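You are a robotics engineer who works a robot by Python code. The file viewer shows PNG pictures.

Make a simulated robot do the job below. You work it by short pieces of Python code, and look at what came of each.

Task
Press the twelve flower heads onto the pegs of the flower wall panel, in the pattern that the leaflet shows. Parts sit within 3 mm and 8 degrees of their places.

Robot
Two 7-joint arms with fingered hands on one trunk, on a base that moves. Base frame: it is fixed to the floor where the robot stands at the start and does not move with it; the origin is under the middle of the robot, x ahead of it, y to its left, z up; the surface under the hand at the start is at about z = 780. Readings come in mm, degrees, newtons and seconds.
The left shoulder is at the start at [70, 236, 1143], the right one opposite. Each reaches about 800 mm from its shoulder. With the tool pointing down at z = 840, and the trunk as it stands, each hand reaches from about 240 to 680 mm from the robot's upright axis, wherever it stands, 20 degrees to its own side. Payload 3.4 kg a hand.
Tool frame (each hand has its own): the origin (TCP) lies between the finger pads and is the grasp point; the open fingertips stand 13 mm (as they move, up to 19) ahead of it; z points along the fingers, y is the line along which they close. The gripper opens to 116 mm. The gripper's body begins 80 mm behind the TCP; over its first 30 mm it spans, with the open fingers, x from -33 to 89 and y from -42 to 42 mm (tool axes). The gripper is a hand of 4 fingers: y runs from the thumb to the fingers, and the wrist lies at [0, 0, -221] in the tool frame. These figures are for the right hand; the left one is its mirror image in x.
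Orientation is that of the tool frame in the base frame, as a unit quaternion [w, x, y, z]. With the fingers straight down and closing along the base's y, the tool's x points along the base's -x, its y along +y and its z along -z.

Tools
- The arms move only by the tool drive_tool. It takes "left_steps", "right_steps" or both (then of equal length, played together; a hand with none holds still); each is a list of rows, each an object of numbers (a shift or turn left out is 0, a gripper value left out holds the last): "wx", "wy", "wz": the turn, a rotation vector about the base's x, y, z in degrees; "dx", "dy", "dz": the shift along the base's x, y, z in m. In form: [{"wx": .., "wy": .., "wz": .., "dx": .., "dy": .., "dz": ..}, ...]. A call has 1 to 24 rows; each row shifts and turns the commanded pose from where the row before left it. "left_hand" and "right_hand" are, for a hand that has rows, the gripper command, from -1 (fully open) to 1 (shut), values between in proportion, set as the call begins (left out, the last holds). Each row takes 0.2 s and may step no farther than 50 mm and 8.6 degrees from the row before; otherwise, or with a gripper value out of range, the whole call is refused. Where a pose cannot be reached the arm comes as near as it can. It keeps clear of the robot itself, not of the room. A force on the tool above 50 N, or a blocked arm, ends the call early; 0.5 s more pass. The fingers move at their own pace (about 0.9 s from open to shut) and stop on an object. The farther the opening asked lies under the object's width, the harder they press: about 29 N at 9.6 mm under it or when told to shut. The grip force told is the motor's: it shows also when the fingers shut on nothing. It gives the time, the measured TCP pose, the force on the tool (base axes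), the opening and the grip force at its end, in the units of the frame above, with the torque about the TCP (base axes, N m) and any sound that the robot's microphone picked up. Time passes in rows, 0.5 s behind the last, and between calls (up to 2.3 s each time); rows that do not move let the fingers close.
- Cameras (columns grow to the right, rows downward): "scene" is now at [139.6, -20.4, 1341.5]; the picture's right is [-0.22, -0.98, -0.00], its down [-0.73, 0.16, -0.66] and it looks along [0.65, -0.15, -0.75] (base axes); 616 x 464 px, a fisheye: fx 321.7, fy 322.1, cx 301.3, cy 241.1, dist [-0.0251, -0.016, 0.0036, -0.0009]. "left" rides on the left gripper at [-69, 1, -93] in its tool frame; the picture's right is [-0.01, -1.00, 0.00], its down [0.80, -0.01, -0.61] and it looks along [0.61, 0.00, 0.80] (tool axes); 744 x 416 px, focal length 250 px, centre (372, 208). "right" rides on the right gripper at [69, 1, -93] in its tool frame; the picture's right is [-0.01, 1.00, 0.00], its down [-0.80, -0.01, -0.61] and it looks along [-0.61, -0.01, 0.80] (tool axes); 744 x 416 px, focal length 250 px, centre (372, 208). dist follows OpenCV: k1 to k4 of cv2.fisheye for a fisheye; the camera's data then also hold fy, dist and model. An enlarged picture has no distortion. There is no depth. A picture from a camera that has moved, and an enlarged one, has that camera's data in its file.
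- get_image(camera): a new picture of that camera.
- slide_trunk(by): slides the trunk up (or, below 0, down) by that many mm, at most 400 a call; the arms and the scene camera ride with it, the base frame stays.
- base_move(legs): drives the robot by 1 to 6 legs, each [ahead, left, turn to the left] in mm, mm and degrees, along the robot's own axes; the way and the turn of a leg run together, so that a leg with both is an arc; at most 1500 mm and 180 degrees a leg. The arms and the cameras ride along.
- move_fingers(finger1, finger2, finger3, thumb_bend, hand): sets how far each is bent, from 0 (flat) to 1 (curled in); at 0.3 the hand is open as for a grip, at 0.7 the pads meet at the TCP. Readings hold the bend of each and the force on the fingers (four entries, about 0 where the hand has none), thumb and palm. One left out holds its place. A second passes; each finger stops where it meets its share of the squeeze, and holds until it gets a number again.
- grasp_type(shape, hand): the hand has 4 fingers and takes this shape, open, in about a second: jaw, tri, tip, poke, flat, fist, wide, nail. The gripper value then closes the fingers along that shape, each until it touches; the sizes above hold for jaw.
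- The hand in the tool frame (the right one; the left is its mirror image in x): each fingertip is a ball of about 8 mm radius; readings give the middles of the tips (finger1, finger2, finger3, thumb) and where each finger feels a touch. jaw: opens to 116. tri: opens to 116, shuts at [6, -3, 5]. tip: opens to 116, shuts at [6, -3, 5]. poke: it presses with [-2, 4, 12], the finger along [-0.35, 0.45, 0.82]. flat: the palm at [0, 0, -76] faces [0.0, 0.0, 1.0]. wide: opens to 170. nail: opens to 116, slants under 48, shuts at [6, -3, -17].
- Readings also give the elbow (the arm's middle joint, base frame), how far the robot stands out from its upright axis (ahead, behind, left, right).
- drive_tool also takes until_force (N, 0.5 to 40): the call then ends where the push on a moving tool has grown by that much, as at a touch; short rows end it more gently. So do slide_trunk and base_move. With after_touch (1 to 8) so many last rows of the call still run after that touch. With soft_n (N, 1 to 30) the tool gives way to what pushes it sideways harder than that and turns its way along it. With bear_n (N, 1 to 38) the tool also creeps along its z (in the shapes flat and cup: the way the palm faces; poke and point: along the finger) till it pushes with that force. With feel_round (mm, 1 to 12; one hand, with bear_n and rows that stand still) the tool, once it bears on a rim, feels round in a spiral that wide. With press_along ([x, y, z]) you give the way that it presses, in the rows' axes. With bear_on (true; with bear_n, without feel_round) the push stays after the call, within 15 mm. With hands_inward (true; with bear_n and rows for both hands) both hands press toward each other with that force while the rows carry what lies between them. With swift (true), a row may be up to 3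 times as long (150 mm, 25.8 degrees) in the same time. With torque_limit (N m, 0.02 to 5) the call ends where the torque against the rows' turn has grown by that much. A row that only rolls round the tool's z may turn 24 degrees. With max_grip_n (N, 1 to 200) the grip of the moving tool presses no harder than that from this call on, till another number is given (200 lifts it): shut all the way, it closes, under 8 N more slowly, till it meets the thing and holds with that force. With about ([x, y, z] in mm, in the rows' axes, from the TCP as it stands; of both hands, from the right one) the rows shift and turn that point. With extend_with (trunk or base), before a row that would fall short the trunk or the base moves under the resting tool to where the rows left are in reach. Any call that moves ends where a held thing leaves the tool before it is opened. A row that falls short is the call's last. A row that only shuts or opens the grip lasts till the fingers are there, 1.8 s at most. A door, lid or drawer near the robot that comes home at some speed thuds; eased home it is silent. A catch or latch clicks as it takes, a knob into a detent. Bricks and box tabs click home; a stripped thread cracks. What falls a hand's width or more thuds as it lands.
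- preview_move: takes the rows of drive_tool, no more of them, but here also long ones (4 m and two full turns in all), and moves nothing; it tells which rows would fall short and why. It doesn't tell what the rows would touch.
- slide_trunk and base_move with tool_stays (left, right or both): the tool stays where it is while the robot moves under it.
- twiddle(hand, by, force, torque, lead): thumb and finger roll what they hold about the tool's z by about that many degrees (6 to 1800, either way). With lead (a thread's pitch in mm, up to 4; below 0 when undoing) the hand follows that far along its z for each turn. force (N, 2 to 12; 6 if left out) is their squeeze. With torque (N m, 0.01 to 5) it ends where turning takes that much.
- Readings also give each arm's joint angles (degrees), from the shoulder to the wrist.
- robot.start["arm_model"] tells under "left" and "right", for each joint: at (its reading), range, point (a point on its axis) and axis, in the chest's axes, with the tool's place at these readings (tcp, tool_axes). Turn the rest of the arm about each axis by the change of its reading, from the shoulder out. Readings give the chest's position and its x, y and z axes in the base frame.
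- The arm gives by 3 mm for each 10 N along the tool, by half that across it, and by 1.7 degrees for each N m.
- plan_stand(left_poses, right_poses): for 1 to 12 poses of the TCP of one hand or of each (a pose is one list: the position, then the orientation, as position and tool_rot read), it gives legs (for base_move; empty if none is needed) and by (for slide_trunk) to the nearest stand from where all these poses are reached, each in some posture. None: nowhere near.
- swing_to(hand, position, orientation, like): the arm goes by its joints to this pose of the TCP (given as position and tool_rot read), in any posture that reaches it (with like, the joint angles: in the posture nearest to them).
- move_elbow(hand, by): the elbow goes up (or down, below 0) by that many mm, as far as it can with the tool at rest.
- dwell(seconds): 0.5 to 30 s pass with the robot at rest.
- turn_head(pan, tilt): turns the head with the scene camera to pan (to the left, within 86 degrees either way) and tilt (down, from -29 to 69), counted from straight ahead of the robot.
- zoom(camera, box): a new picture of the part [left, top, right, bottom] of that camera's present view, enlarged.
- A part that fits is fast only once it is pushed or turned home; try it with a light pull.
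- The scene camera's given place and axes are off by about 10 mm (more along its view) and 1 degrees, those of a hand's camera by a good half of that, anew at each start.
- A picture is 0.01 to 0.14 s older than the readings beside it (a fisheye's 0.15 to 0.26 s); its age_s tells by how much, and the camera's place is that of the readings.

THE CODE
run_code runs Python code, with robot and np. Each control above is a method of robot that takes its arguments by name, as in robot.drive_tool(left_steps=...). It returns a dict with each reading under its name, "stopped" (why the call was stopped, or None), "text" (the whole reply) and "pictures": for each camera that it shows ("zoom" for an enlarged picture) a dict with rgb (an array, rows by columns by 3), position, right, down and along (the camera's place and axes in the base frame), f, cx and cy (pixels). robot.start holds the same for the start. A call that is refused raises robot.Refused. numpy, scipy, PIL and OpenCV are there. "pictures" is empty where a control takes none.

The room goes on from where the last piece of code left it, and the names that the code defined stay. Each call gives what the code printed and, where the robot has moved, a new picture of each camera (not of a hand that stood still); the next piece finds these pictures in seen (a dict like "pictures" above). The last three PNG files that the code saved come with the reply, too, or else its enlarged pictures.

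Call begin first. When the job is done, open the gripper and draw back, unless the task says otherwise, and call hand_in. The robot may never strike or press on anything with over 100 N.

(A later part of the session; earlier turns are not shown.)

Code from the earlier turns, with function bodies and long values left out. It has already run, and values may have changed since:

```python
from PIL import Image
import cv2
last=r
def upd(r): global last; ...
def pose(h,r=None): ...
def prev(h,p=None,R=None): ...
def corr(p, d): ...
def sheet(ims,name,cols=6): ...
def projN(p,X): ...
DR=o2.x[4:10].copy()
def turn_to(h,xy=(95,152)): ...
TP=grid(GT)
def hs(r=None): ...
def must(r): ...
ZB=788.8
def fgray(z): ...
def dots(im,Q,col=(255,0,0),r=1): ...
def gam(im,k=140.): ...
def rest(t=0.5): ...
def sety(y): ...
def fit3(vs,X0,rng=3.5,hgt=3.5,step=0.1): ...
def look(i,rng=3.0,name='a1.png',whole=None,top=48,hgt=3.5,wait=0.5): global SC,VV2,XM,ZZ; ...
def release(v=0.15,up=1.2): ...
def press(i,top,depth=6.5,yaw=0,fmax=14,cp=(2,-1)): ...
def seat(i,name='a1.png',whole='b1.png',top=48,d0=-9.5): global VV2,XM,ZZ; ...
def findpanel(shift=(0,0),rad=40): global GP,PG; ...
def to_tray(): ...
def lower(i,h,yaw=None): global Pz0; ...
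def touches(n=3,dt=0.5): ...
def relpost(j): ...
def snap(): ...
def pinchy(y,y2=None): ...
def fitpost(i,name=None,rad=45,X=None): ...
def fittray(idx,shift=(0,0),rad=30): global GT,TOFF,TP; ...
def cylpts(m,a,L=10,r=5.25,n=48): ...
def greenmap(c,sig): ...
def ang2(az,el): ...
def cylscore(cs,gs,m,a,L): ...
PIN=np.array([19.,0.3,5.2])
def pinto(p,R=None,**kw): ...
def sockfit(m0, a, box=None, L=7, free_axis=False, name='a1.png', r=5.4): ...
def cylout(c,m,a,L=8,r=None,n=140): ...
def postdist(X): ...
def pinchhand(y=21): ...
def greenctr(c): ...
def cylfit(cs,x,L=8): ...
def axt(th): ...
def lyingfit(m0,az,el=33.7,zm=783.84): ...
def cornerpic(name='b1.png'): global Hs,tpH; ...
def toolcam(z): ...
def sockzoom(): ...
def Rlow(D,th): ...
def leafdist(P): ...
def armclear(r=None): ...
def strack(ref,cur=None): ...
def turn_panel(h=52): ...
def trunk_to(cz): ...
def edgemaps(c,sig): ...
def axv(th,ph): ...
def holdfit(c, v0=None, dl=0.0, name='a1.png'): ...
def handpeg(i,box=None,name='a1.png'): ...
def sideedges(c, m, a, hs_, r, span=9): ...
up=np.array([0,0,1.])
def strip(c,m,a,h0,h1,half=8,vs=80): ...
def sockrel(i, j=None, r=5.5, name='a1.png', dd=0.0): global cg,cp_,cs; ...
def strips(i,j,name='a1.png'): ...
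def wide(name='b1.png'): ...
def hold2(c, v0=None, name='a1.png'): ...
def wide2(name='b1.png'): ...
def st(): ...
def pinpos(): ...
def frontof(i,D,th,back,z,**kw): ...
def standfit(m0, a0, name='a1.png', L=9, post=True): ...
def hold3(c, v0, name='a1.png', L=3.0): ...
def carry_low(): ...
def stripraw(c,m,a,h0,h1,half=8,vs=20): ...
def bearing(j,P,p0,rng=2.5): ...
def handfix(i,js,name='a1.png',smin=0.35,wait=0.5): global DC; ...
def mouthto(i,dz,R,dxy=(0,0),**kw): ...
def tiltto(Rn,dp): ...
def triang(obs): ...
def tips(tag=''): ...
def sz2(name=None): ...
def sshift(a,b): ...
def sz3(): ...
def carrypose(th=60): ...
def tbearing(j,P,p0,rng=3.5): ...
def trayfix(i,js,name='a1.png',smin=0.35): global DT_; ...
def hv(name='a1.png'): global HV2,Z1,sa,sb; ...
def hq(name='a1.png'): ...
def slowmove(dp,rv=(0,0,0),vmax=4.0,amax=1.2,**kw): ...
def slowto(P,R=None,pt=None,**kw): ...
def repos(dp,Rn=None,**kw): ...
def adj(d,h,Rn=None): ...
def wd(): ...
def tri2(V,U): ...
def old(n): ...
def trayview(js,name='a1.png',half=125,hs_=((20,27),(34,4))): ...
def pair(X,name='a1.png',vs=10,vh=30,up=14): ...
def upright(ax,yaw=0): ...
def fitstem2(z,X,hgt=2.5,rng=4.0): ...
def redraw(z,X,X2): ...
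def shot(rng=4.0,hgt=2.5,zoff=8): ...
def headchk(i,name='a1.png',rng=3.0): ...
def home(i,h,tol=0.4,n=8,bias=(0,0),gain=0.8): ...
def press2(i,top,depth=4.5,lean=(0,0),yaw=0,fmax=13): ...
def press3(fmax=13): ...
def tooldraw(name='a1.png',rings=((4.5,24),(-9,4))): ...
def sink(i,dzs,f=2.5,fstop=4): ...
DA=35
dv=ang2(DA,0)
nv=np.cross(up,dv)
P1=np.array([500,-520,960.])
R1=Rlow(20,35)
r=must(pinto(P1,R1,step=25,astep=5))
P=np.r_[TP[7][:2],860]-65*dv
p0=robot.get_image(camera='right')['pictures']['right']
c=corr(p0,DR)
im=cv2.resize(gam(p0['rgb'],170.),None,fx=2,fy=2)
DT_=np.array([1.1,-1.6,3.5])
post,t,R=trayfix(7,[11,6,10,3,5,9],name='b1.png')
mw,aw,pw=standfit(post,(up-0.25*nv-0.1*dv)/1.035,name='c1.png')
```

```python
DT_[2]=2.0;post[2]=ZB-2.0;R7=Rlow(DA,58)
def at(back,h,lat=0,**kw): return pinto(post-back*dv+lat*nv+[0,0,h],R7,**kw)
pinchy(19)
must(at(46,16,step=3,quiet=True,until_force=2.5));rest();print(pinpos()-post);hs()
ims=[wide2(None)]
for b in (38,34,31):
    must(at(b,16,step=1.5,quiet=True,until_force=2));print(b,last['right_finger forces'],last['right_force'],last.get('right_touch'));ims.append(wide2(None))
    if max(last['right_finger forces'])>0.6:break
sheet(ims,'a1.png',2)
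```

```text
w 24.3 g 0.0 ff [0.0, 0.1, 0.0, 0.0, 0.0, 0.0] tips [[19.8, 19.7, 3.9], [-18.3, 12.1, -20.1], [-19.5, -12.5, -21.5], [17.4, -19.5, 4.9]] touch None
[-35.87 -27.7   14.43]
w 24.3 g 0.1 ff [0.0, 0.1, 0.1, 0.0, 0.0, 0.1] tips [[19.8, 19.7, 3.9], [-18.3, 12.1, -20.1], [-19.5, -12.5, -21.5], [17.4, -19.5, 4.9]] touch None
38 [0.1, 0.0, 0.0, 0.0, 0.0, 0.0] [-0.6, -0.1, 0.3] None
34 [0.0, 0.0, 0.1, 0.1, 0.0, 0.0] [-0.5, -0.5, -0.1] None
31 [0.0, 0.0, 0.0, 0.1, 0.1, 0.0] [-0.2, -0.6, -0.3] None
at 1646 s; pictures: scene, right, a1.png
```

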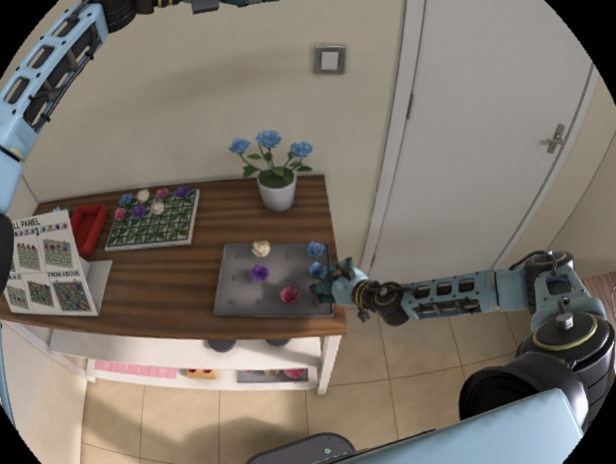

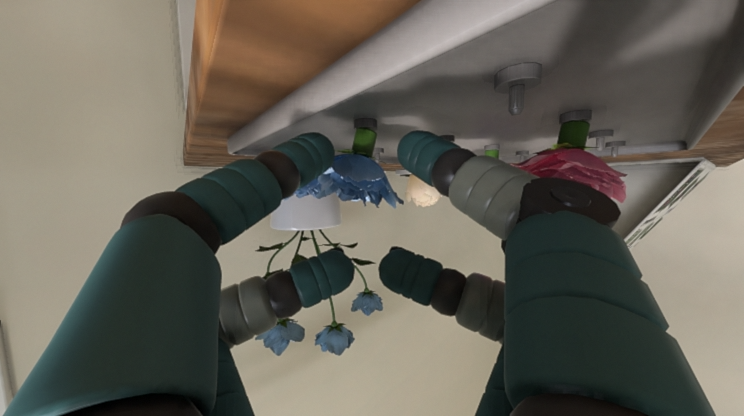

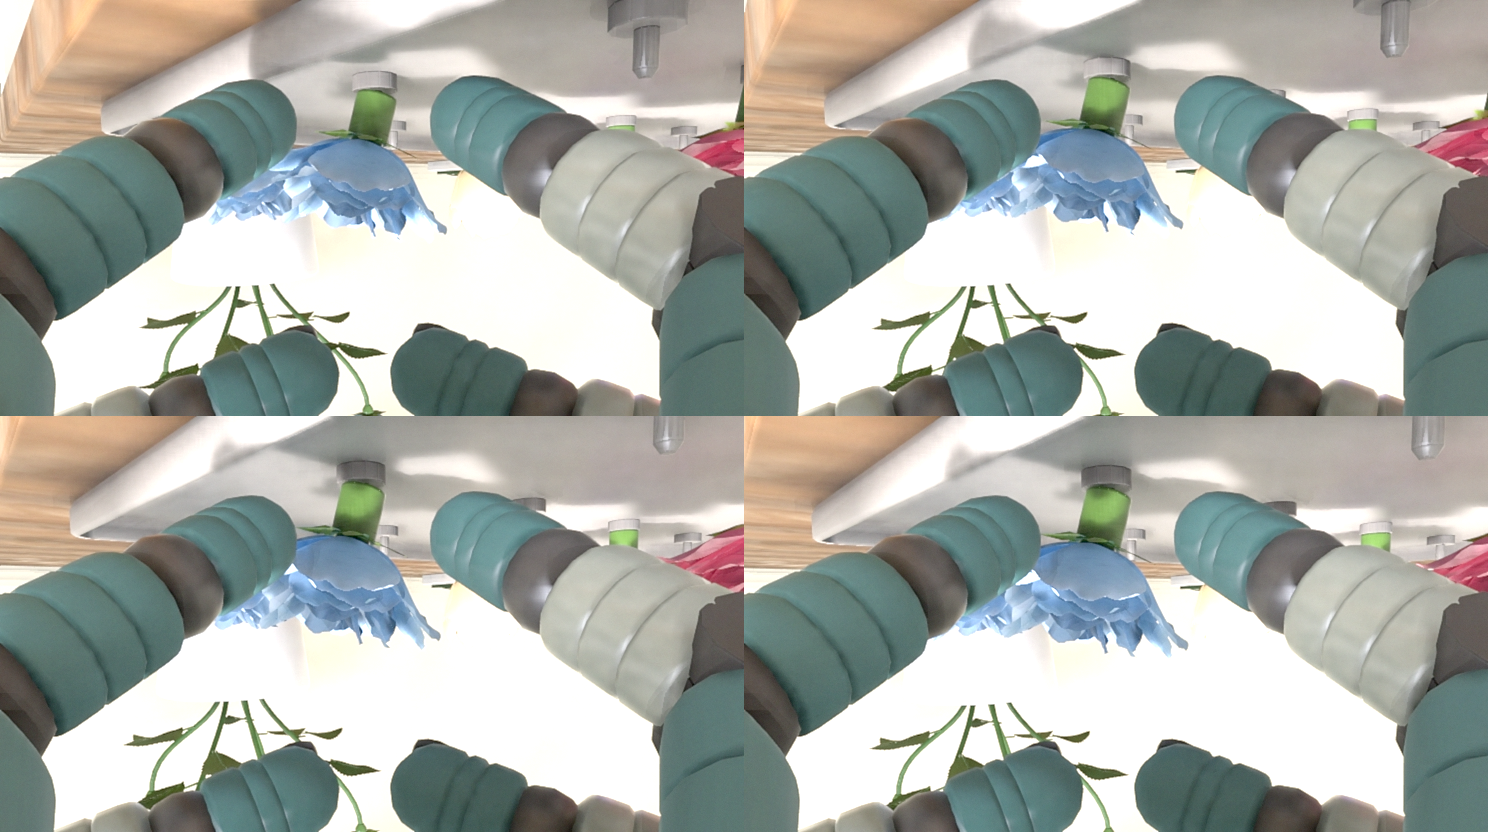

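```python
ims=[]
for b in (28,25,22,19):
    must(at(b,15.5,step=1.0,quiet=True,until_force=2));print(b,last['right_finger forces'],last['right_force'],last.get('right_touch'));ims.append(wide2(None))
    if max(last['right_finger forces'])>0.5:break
sheet(ims,'a1.png',2);rest()
mw,aw,pw=standfit(post,aw,name='c1.png');print('axis dv %.2f nv %.2f'%(aw@dv,aw@nv),'dl %.2f lat %.2f'%((pw-mw)@dv-0.4,(pw-mw)@nv))
```

```text
28 [0.0, 0.0, 0.0, 0.0, 0.0, 0.1] [0.0, 0.7, 0.2] None
25 [0.1, 0.0, 0.1, 0.1, 0.0, 0.0] [0.0, 0.3, -0.4] None
22 [0.0, 0.1, 0.1, 0.1, 0.0, 0.1] [0.2, 0.2, 0.0] None
19 [0.0, 0.1, 0.0, 0.0, 0.0, 0.0] [-1.1, 0.6, 0.4] None
stand v [ 0.19  2.1   2.85 -1.07  9.31] score 0.84 mouth [ 503.82 -372.99  788.16] axis [ 0.15 -0.19  0.97] pinch-mouth [-18.4  -14.51  13.85]
axis dv 0.01 nv -0.24 dl -23.80 lat -1.34
at 1651 s; pictures: scene, right, a1.png, c1.png
```

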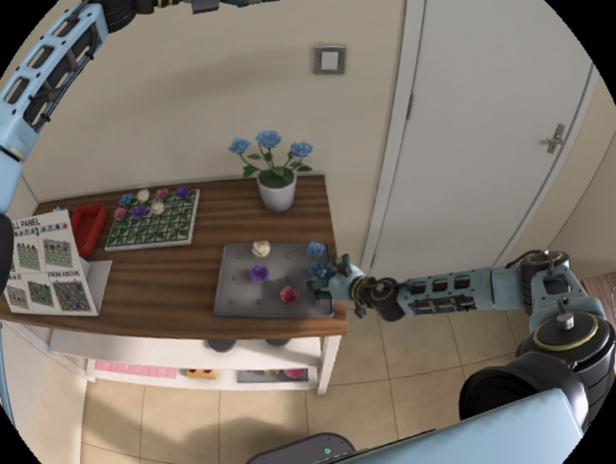

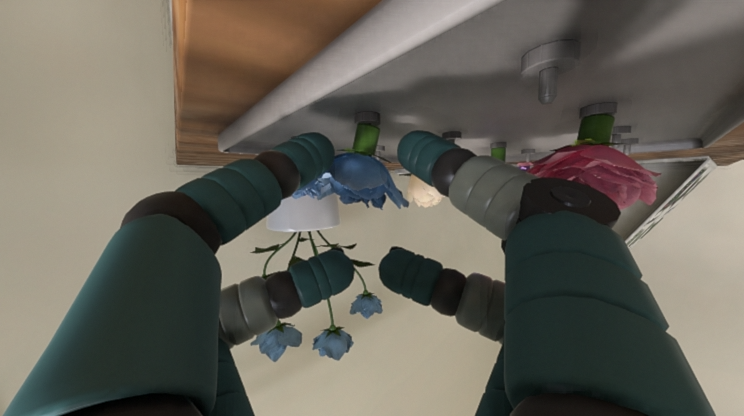

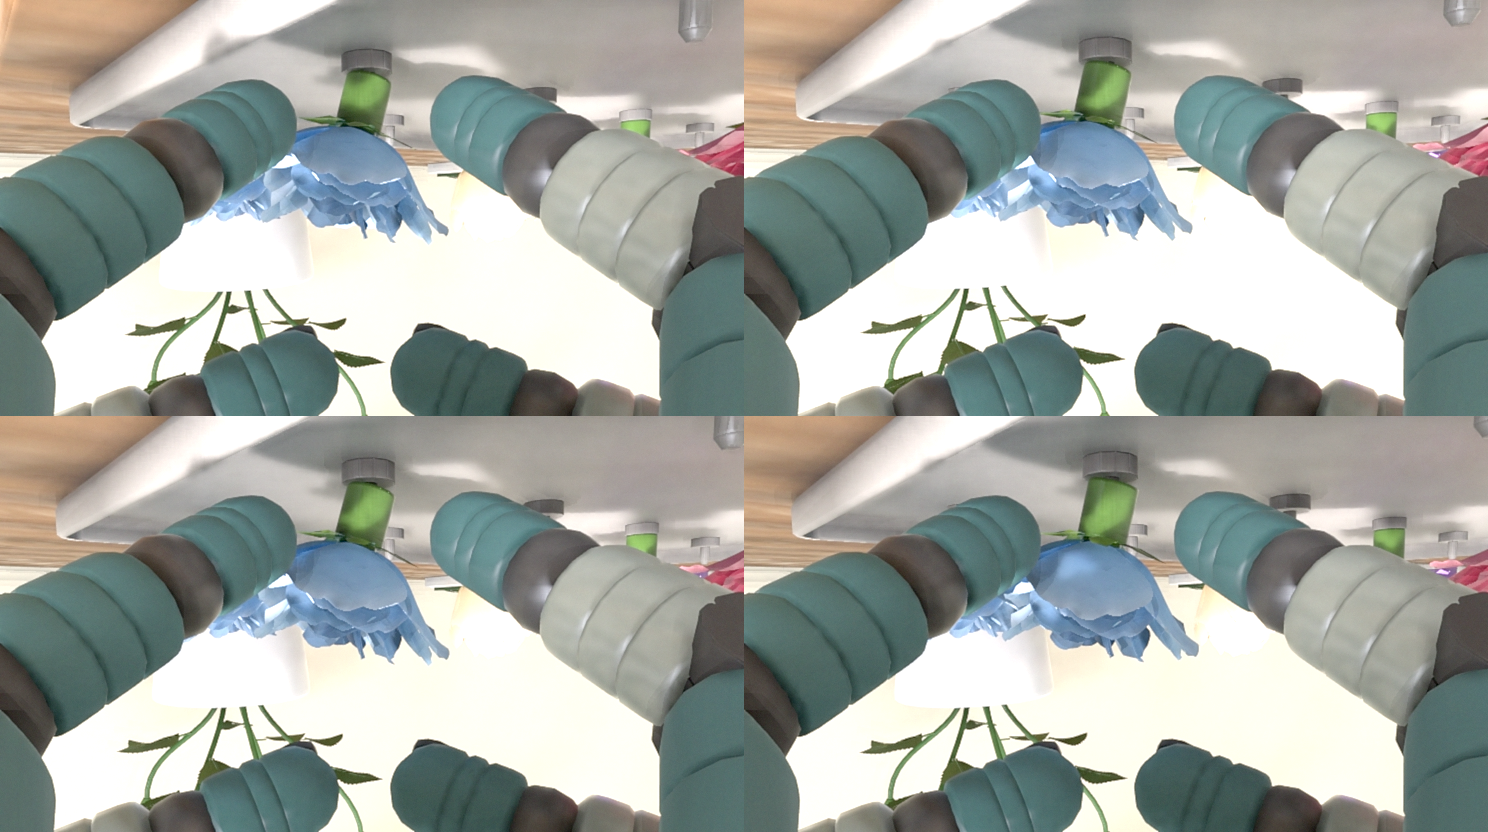

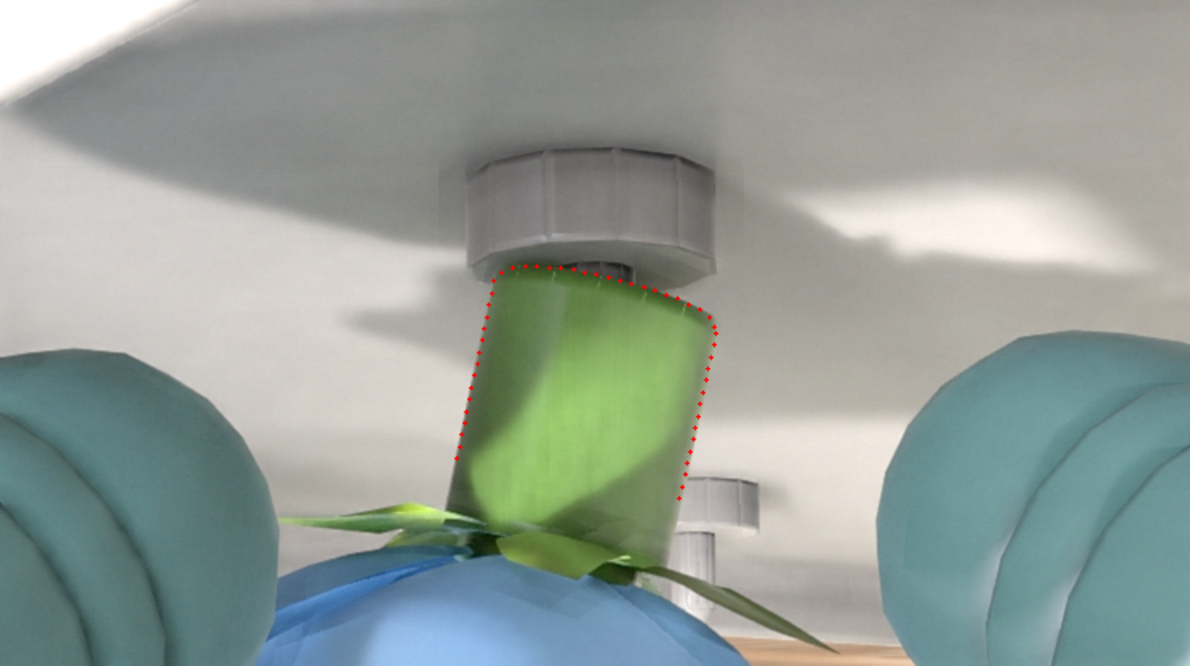

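```python
post=post+2.0*dv
ims=[]
for b,h in ((19,11),(13,9.5),(8,8.5)):
    must(at(b,h,lat=0.5,step=1.0,quiet=True,until_force=2));print(b,last['right_finger forces'],last['right_force'],last.get('right_touch'));ims.append(wide2(None))
    if max(last['right_finger forces'])>0.5:break
sheet(ims,'a1.png',2);rest()
mw,aw,pw=standfit(mw,aw,name='c1.png');print('axis dv %.2f nv %.2f'%(aw@dv,aw@nv),'dl %.2f lat %.2f'%((pw-mw)@dv-0.4,(pw-mw)@nv))
```

```text
19 [0.0, 0.0, 0.1, 0.0, 0.0, 0.0] [0.5, -0.8, -0.6] None
13 [0.0, 0.0, 0.1, 0.0, 0.0, 0.1] [-0.3, 0.1, 0.2] None
8 [0.1, 0.1, 0.0, 0.0, 0.1, 0.1] [-1.2, -0.5, -0.8] None
stand v [ 0.65  0.2  -0.02 -1.63  4.58] score 0.83 mouth [ 503.54 -372.47  788.51] axis [ 0.2  -0.12  0.97] pinch-mouth [-10.27  -5.69   7.11]
axis dv 0.09 nv -0.21 dl -12.07 lat 1.22
at 1656 s; pictures: scene, right, a1.png, c1.png
```

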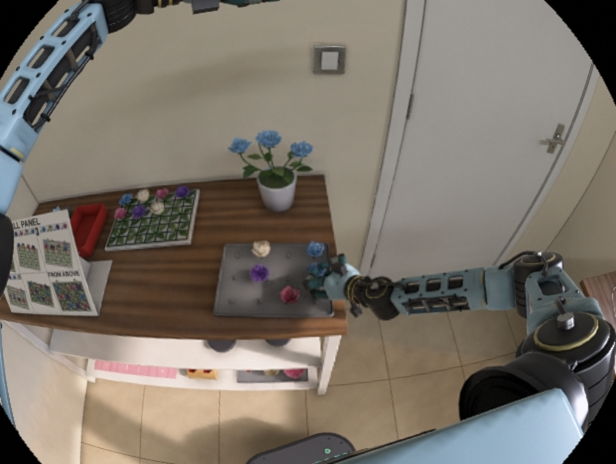

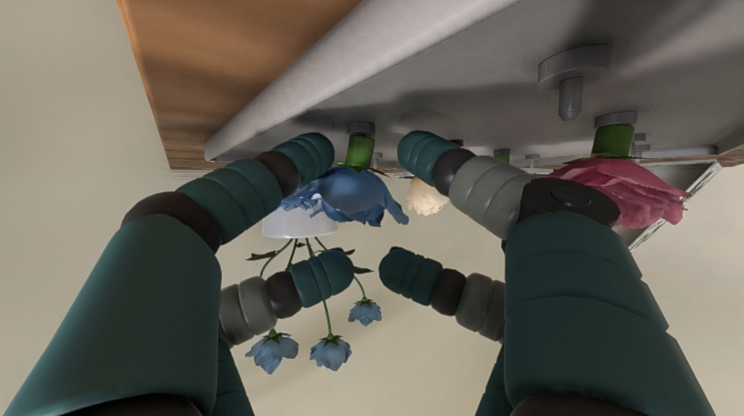

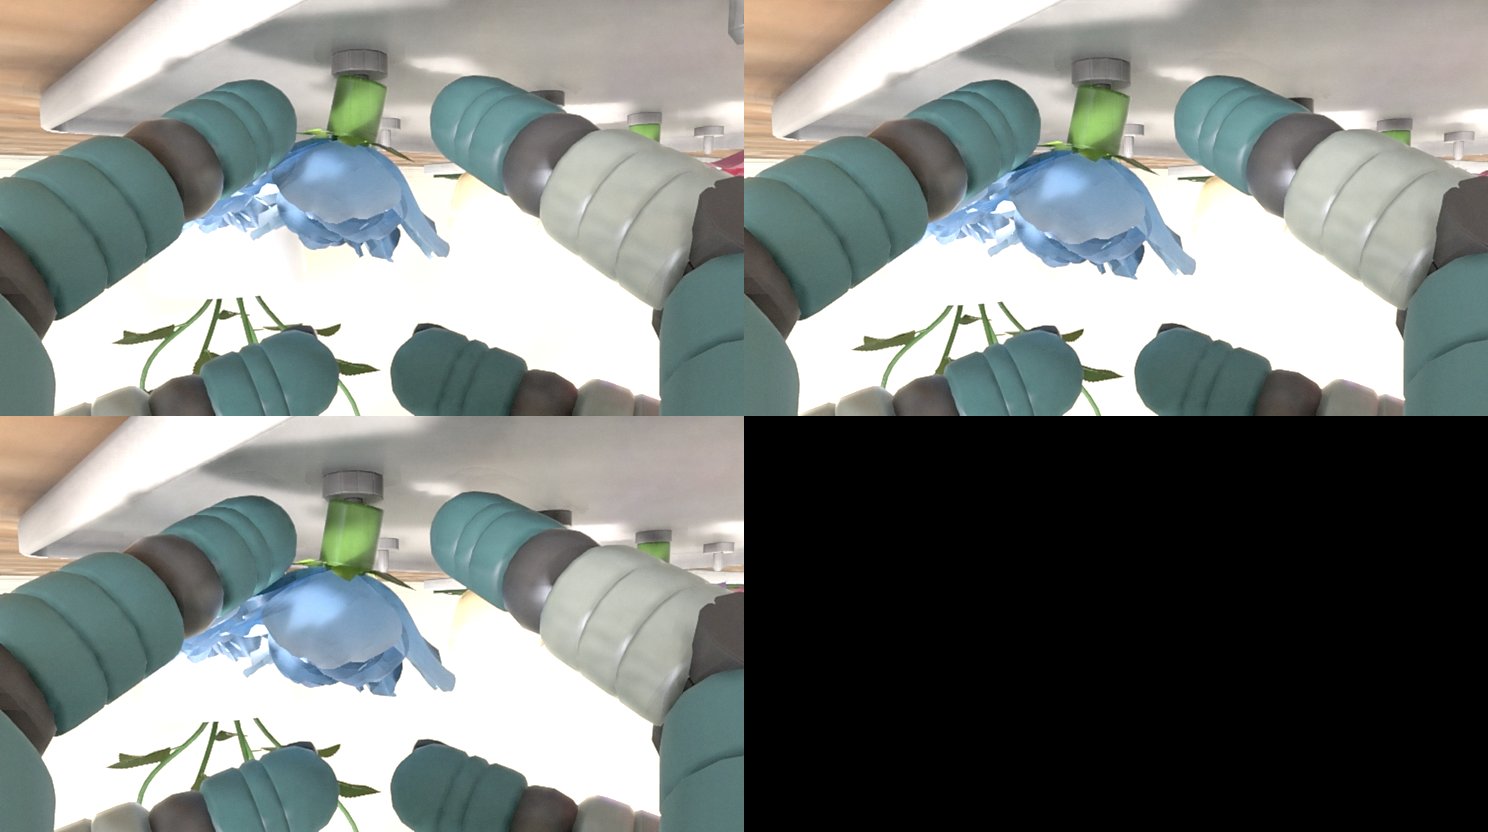

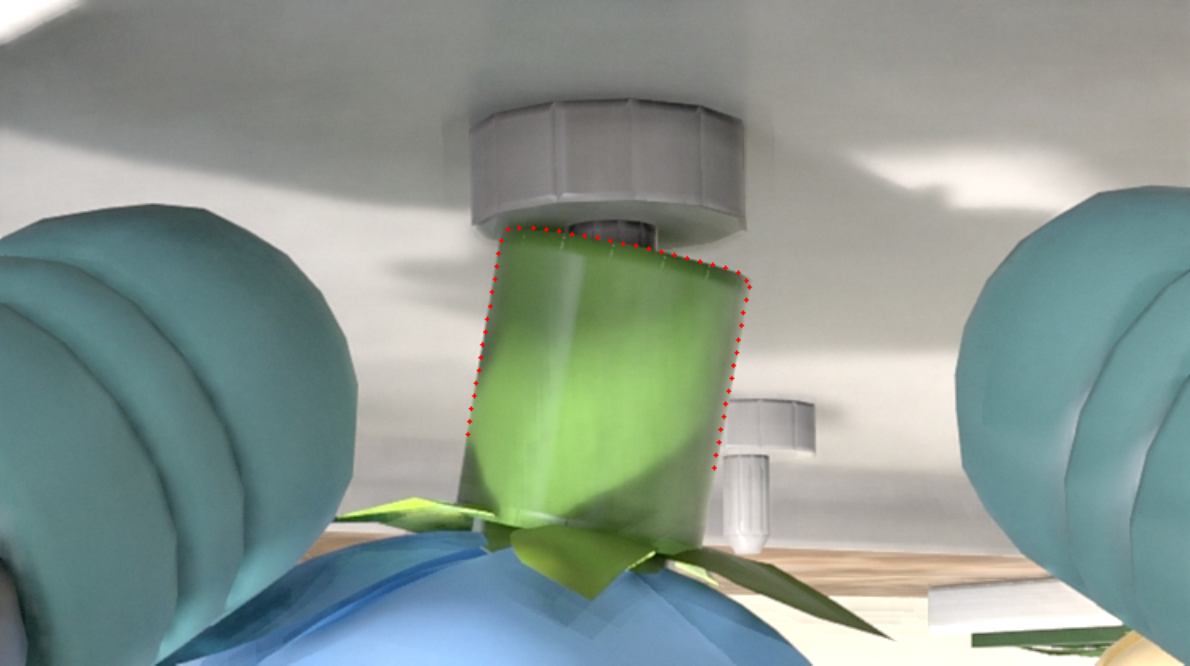

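```python
pinchy(19,22)
slowmove(11.8*dv-1.0*nv+[0,0,0.2],vmax=1.2);print(last['right_finger forces'],last['right_force']);ims=[wide2(None)]
def sf():
    global mw,aw,pw
    rest();mw,aw,pw=standfit(mw,aw,name='c1.png');print('axis dv %.2f nv %.2f'%(aw@dv,aw@nv),'dl %.2f lat %.2f h %.2f'%((pw-mw)@dv-0.4,(pw-mw)@nv,(pw-mw)[2]))
sf()
for t_ in(18,15.5,14):
    upd(robot.move_fingers(thumb_bend=float(0.3+(66-t_)/145),hand='right'));hs();ims.append(wide2(None))
sheet(ims,'a1.png',2);sf()
```

```text
w 27.2 g 0.0 ff [0.0, 0.0, 0.0, 0.0, 0.0, 0.0] tips [[19.8, 19.7, 3.9], [-18.3, 12.1, -20.1], [-19.5, -12.5, -21.5], [18.1, -21.9, 4.8]] touch None
[0.1, 0.0, 0.0, 0.0, 0.0, 0.0] [-0.7, -0.1, -1.4]
stand v [ 0.02 -0.28 -0.77 -5.54  6.18] score 0.87 mouth [ 502.83 -372.86  788.4 ] axis [0.24 0.02 0.97] pinch-mouth [2.18 0.44 7.38]
axis dv 0.21 nv -0.12 dl 1.64 lat -0.89 h 7.38
w 23.2 g 0.1 ff [0.1, 0.1, 0.0, 0.0, 0.1, 0.0] tips [[19.8, 19.7, 3.9], [-18.3, 12.1, -20.1], [-19.5, -12.5, -21.5], [17.6, -17.7, 4.9]] touch None
w 21.4 g 0.0 ff [0.0, 0.0, 0.0, 0.1, 0.0, 0.1] tips [[19.8, 19.7, 3.9], [-18.3, 12.1, -20.1], [-19.5, -12.5, -21.5], [18.4, -16.6, 4.9]] touch None
w 20.1 g 0.0 ff [0.0, 0.0, 0.1, 0.0, 0.0, 0.0] tips [[19.8, 19.7, 3.9], [-18.3, 12.1, -20.1], [-19.5, -12.5, -21.5], [17.2, -16.0, 4.5]] touch None
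stand v [-0.15 -0.05 -0.18 -4.39 -0.02] score 0.90 mouth [ 502.75 -373.08  788.38] axis [0.2  0.08 0.98] pinch-mouth [2.25 0.67 7.39]
axis dv 0.21 nv -0.05 dl 1.83 lat -0.74 h 7.39
at 1664 s; pictures: scene, right, a1.png, c1.png
```

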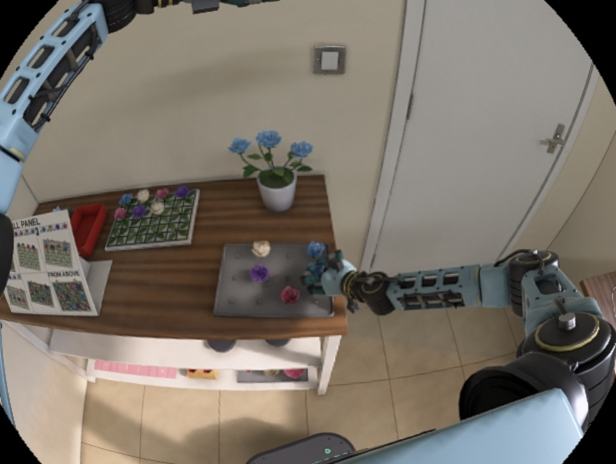

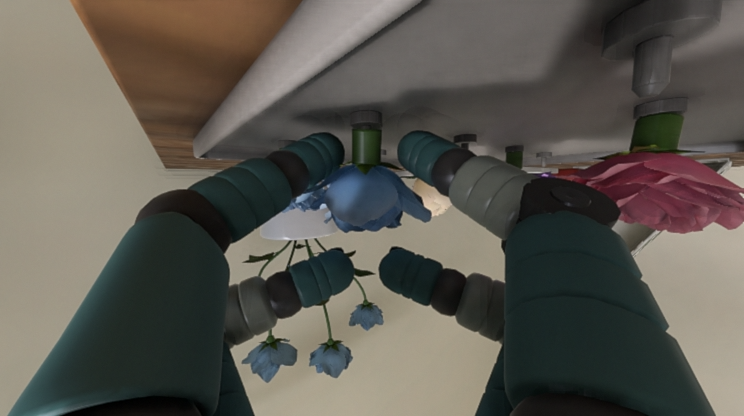

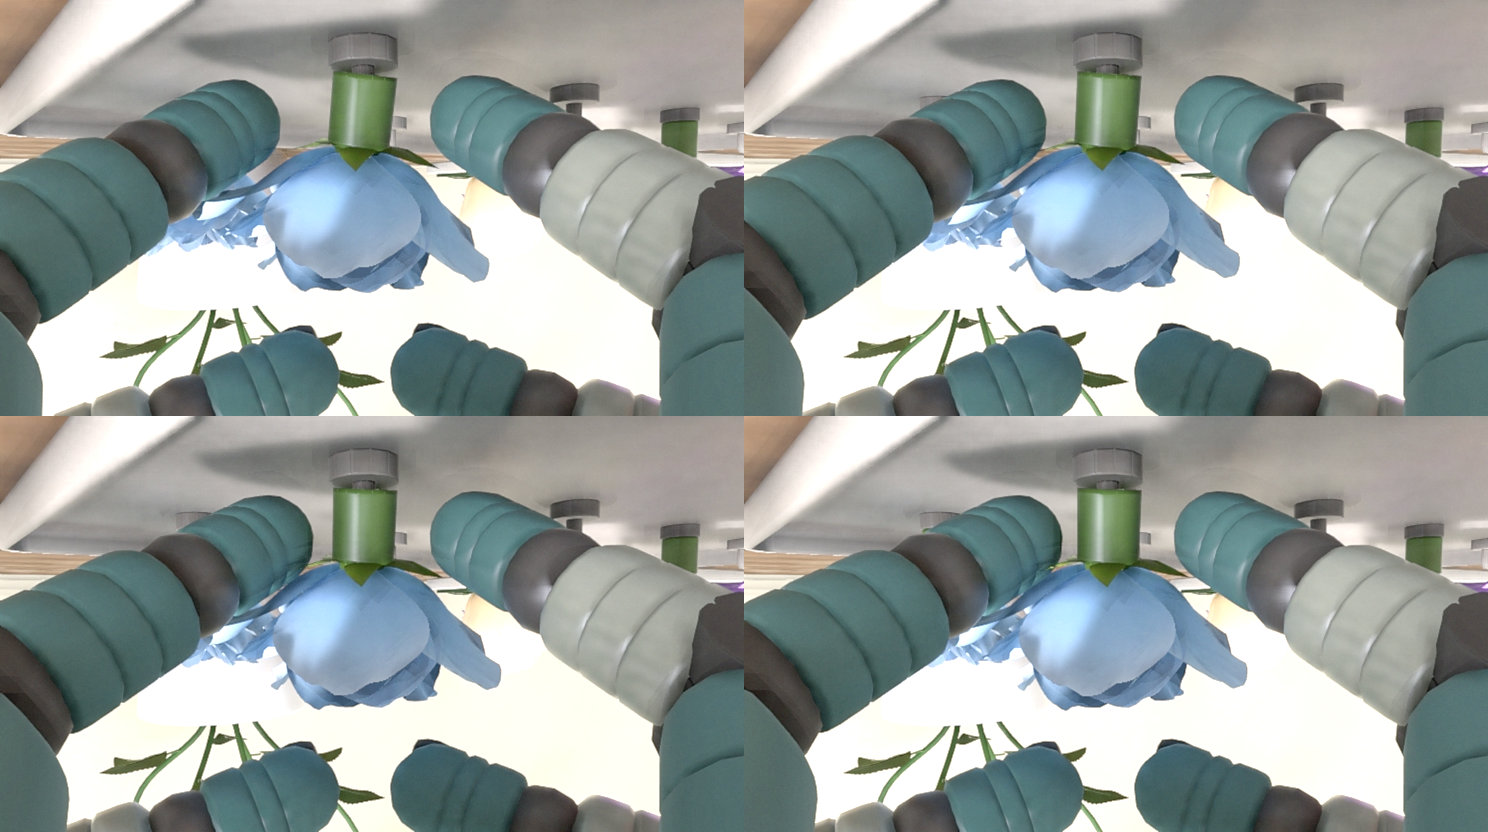

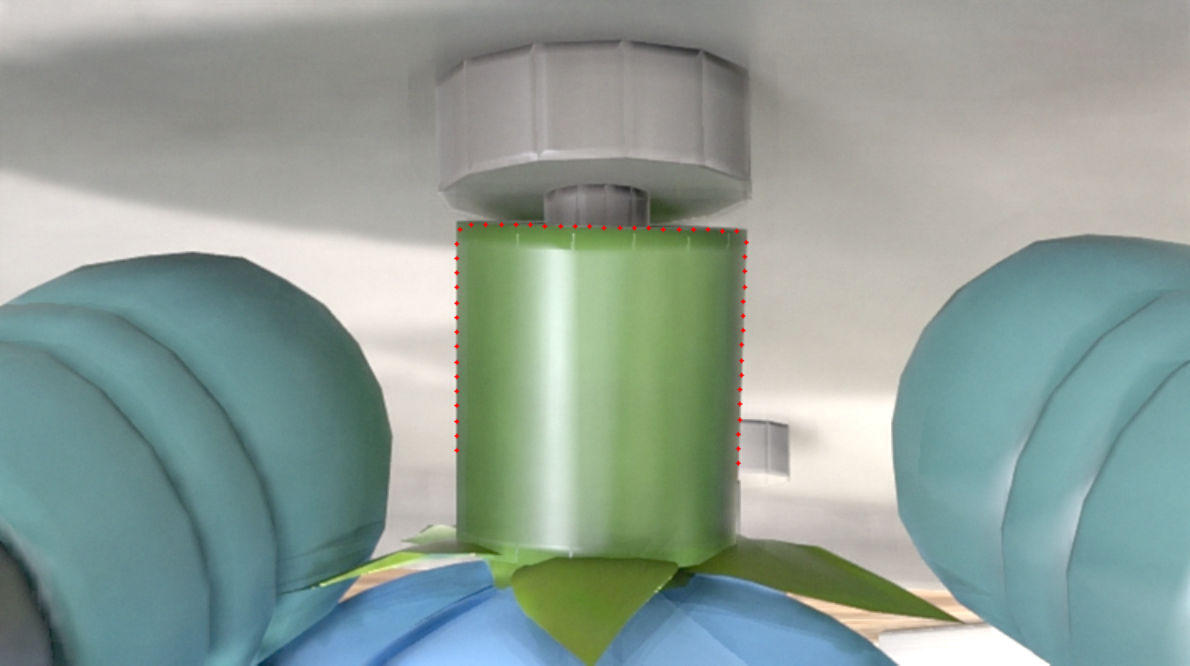

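```python
def sf():
    global mw,aw,pw,ww
    rest();mw,aw,pw=standfit(mw,aw,name='c1.png');ww=np.cross(nv,aw);ww/=np.linalg.norm(ww);e=pw-mw;lt=np.cross(aw,ww)
    R=pose('right')[1];at_=R.inv().apply(aw)
    print('axis dv %.2f nv %.2f'%(aw@dv,aw@nv),'| dl %.2f lat %.2f h %.2f'%(e@ww-0.4,e@lt,e@aw),'theta_rel %.1f'%np.degrees(np.arctan2(-at_[0],-at_[2])))
    return (-0.8-(e@ww-0.4))*ww-(e@lt)*lt+(7.0-e@aw)*aw
pinchy(16.5)
repos(-1.0*dv+0.4*nv+[0,0,-0.5],Rlow(DA,52));e=sf();print(e);sz2('a1.png');hs()
```

```text
w 18.3 g 0.1 ff [0.0, 0.0, 0.0, 0.0, 0.0, 0.1] tips [[19.1, 17.1, 4.3], [-18.3, 12.1, -20.1], [-19.5, -12.5, -21.5], [18.6, -17.3, 4.6]] touch None
stand v [-0.54  0.24  0.48 -1.31  0.7 ] score 0.86 mouth [ 503.49 -373.27  788.44] axis [0.19 0.11 0.98] pinch-mouth [0.25 1.46 7.24]
axis dv 0.22 nv -0.02 | dl -0.97 lat 1.22 h 7.27 theta_rel 65.1
[ 0.78 -0.94 -0.33]
w 18.3 g 0.0 ff [0.1, 0.0, 0.1, 0.0, 0.0, 0.1] tips [[19.1, 17.1, 4.3], [-18.3, 12.1, -20.1], [-19.5, -12.5, -21.5], [18.6, -17.3, 4.6]] touch None
at 1669 s; pictures: scene, right, c1.png, a1.png
```

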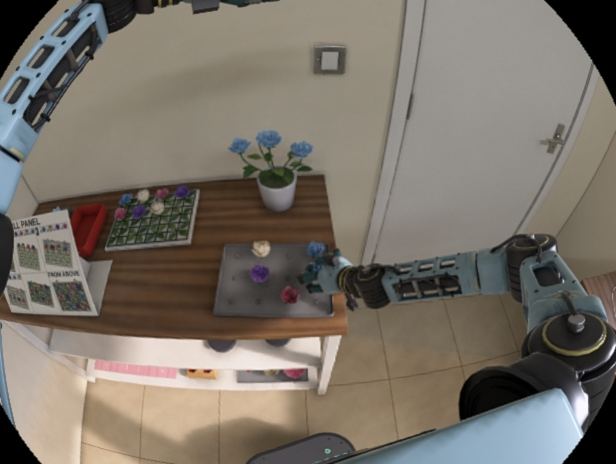

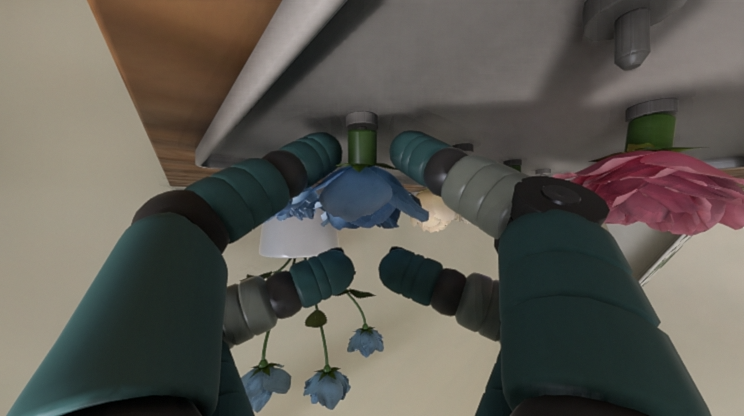

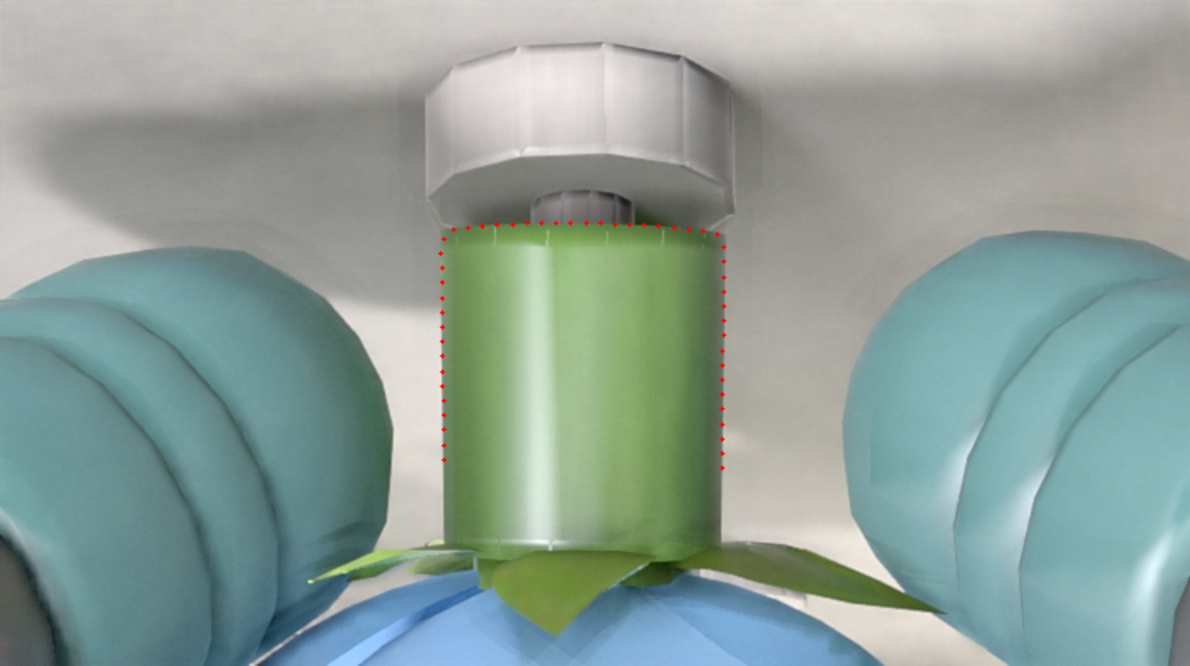

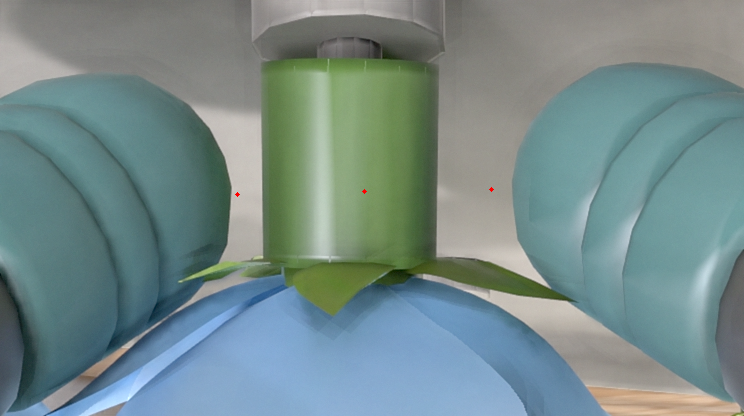

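```python
repos(e,Rlow(DA,50.5));e=sf()
for k in range(4):
    if abs(e@ww)<0.55 and abs(e@nv)<0.9 and abs(e@aw)<0.9:break
    slowmove(e*0.8,vmax=1);e=sf()
assert abs(e@ww)<0.55
upd(robot.drive_tool(right_steps=[{}],max_grip_n=4))
for y in(13.5,12,10.2):pinchy(y)
HV2=np.array([7,0.5,64,0,-0.8]);ims=[sz2()]
slowmove(4*aw,vmax=1);hq();ims.append(sz2())
slowmove([0,0,7],vmax=1.5);hq();ims.append(sz2());rest(4);hq();ims.append(sz2());sheet(ims,'b1.png',2)
```

```text
stand v [-0.18  0.01  0.25 -0.41 -1.82] score 0.85 mouth [ 503.79 -373.29  788.36] axis [0.16 0.1  0.98] pinch-mouth [0.71 0.89 6.28]
axis dv 0.19 nv -0.02 | dl -0.52 lat 0.42 h 6.37 theta_rel 61.4
w 13.4 g 0.1 ff [0.1, 0.0, 0.0, 0.1, 0.0, 0.0] tips [[19.3, 15.0, 4.1], [-18.3, 12.1, -20.1], [-19.5, -12.5, -21.5], [17.6, -14.3, 4.6]] touch None
w 11.3 g 0.6 ff [0.2, 0.0, 0.0, 0.0, 0.2, 0.0] tips [[18.8, 13.0, 4.3], [-18.3, 12.1, -20.1], [-19.5, -12.5, -21.5], [17.9, -13.0, 5.4]] touch None
w 9.3 g 0.9 ff [0.6, 0.0, 0.0, 0.0, 1.4, 0.0] tips [[18.9, 14.1, 5.3], [-18.3, 12.1, -20.1], [-19.5, -12.5, -21.5], [17.6, -11.7, 5.7]] touch [[17.1, 6.4, 2.1], None, None, [18.3, -4.4, 5.9]]
['stopped in row 7 (right hand): the held thing left the tool; the commanded pose is now the measured one']
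w 9.2 g 0.9 ff [1.2, 0.1, 0.0, 0.0, 1.1, 0.0] tips [[19.5, 11.1, 5.4], [-18.3, 12.1, -20.1], [-19.5, -12.5, -21.5], [18.5, -12.3, 6.4]] touch [[18.3, 6.1, 5.1], None, None, [17.1, -5.8, 4.0]]
   hold h0 7.52 y 0.61 theta 64.7 roll 0.2 dl -1.77 score 0.72 mouth [24.75  0.58  9.41]
w 9.1 g 1.1 ff [1.3, 0.1, 0.0, 0.1, 1.3, 0.0] tips [[19.5, 11.1, 5.4], [-18.3, 12.1, -20.1], [-19.5, -12.5, -21.5], [19.2, -12.4, 3.8]] touch [[19.0, 4.7, 4.1], None, None, [18.9, -4.3, 4.8]]
   hold h0 7.59 y 0.39 theta 67.3 roll -1.1 dl -0.73 score 0.80 mouth [25.42  0.53  8.2 ]
w 9.1 g 1.1 ff [1.3, 0.0, 0.0, 0.0, 1.3, 0.1] tips [[19.5, 11.1, 5.4], [-18.3, 12.1, -20.1], [-19.5, -12.5, -21.5], [19.2, -12.4, 3.8]] touch [[19.4, 5.8, 4.2], None, None, [18.4, -5.0, 5.0]]
   hold h0 7.52 y 0.39 theta 72.3 roll -1.2 dl -1.12 score 0.80 mouth [25.52  0.54  7.96]
   (mirror theta 67.2)
at 1682 s; pictures: scene, right, c1.png, a1.png, b1.png
```

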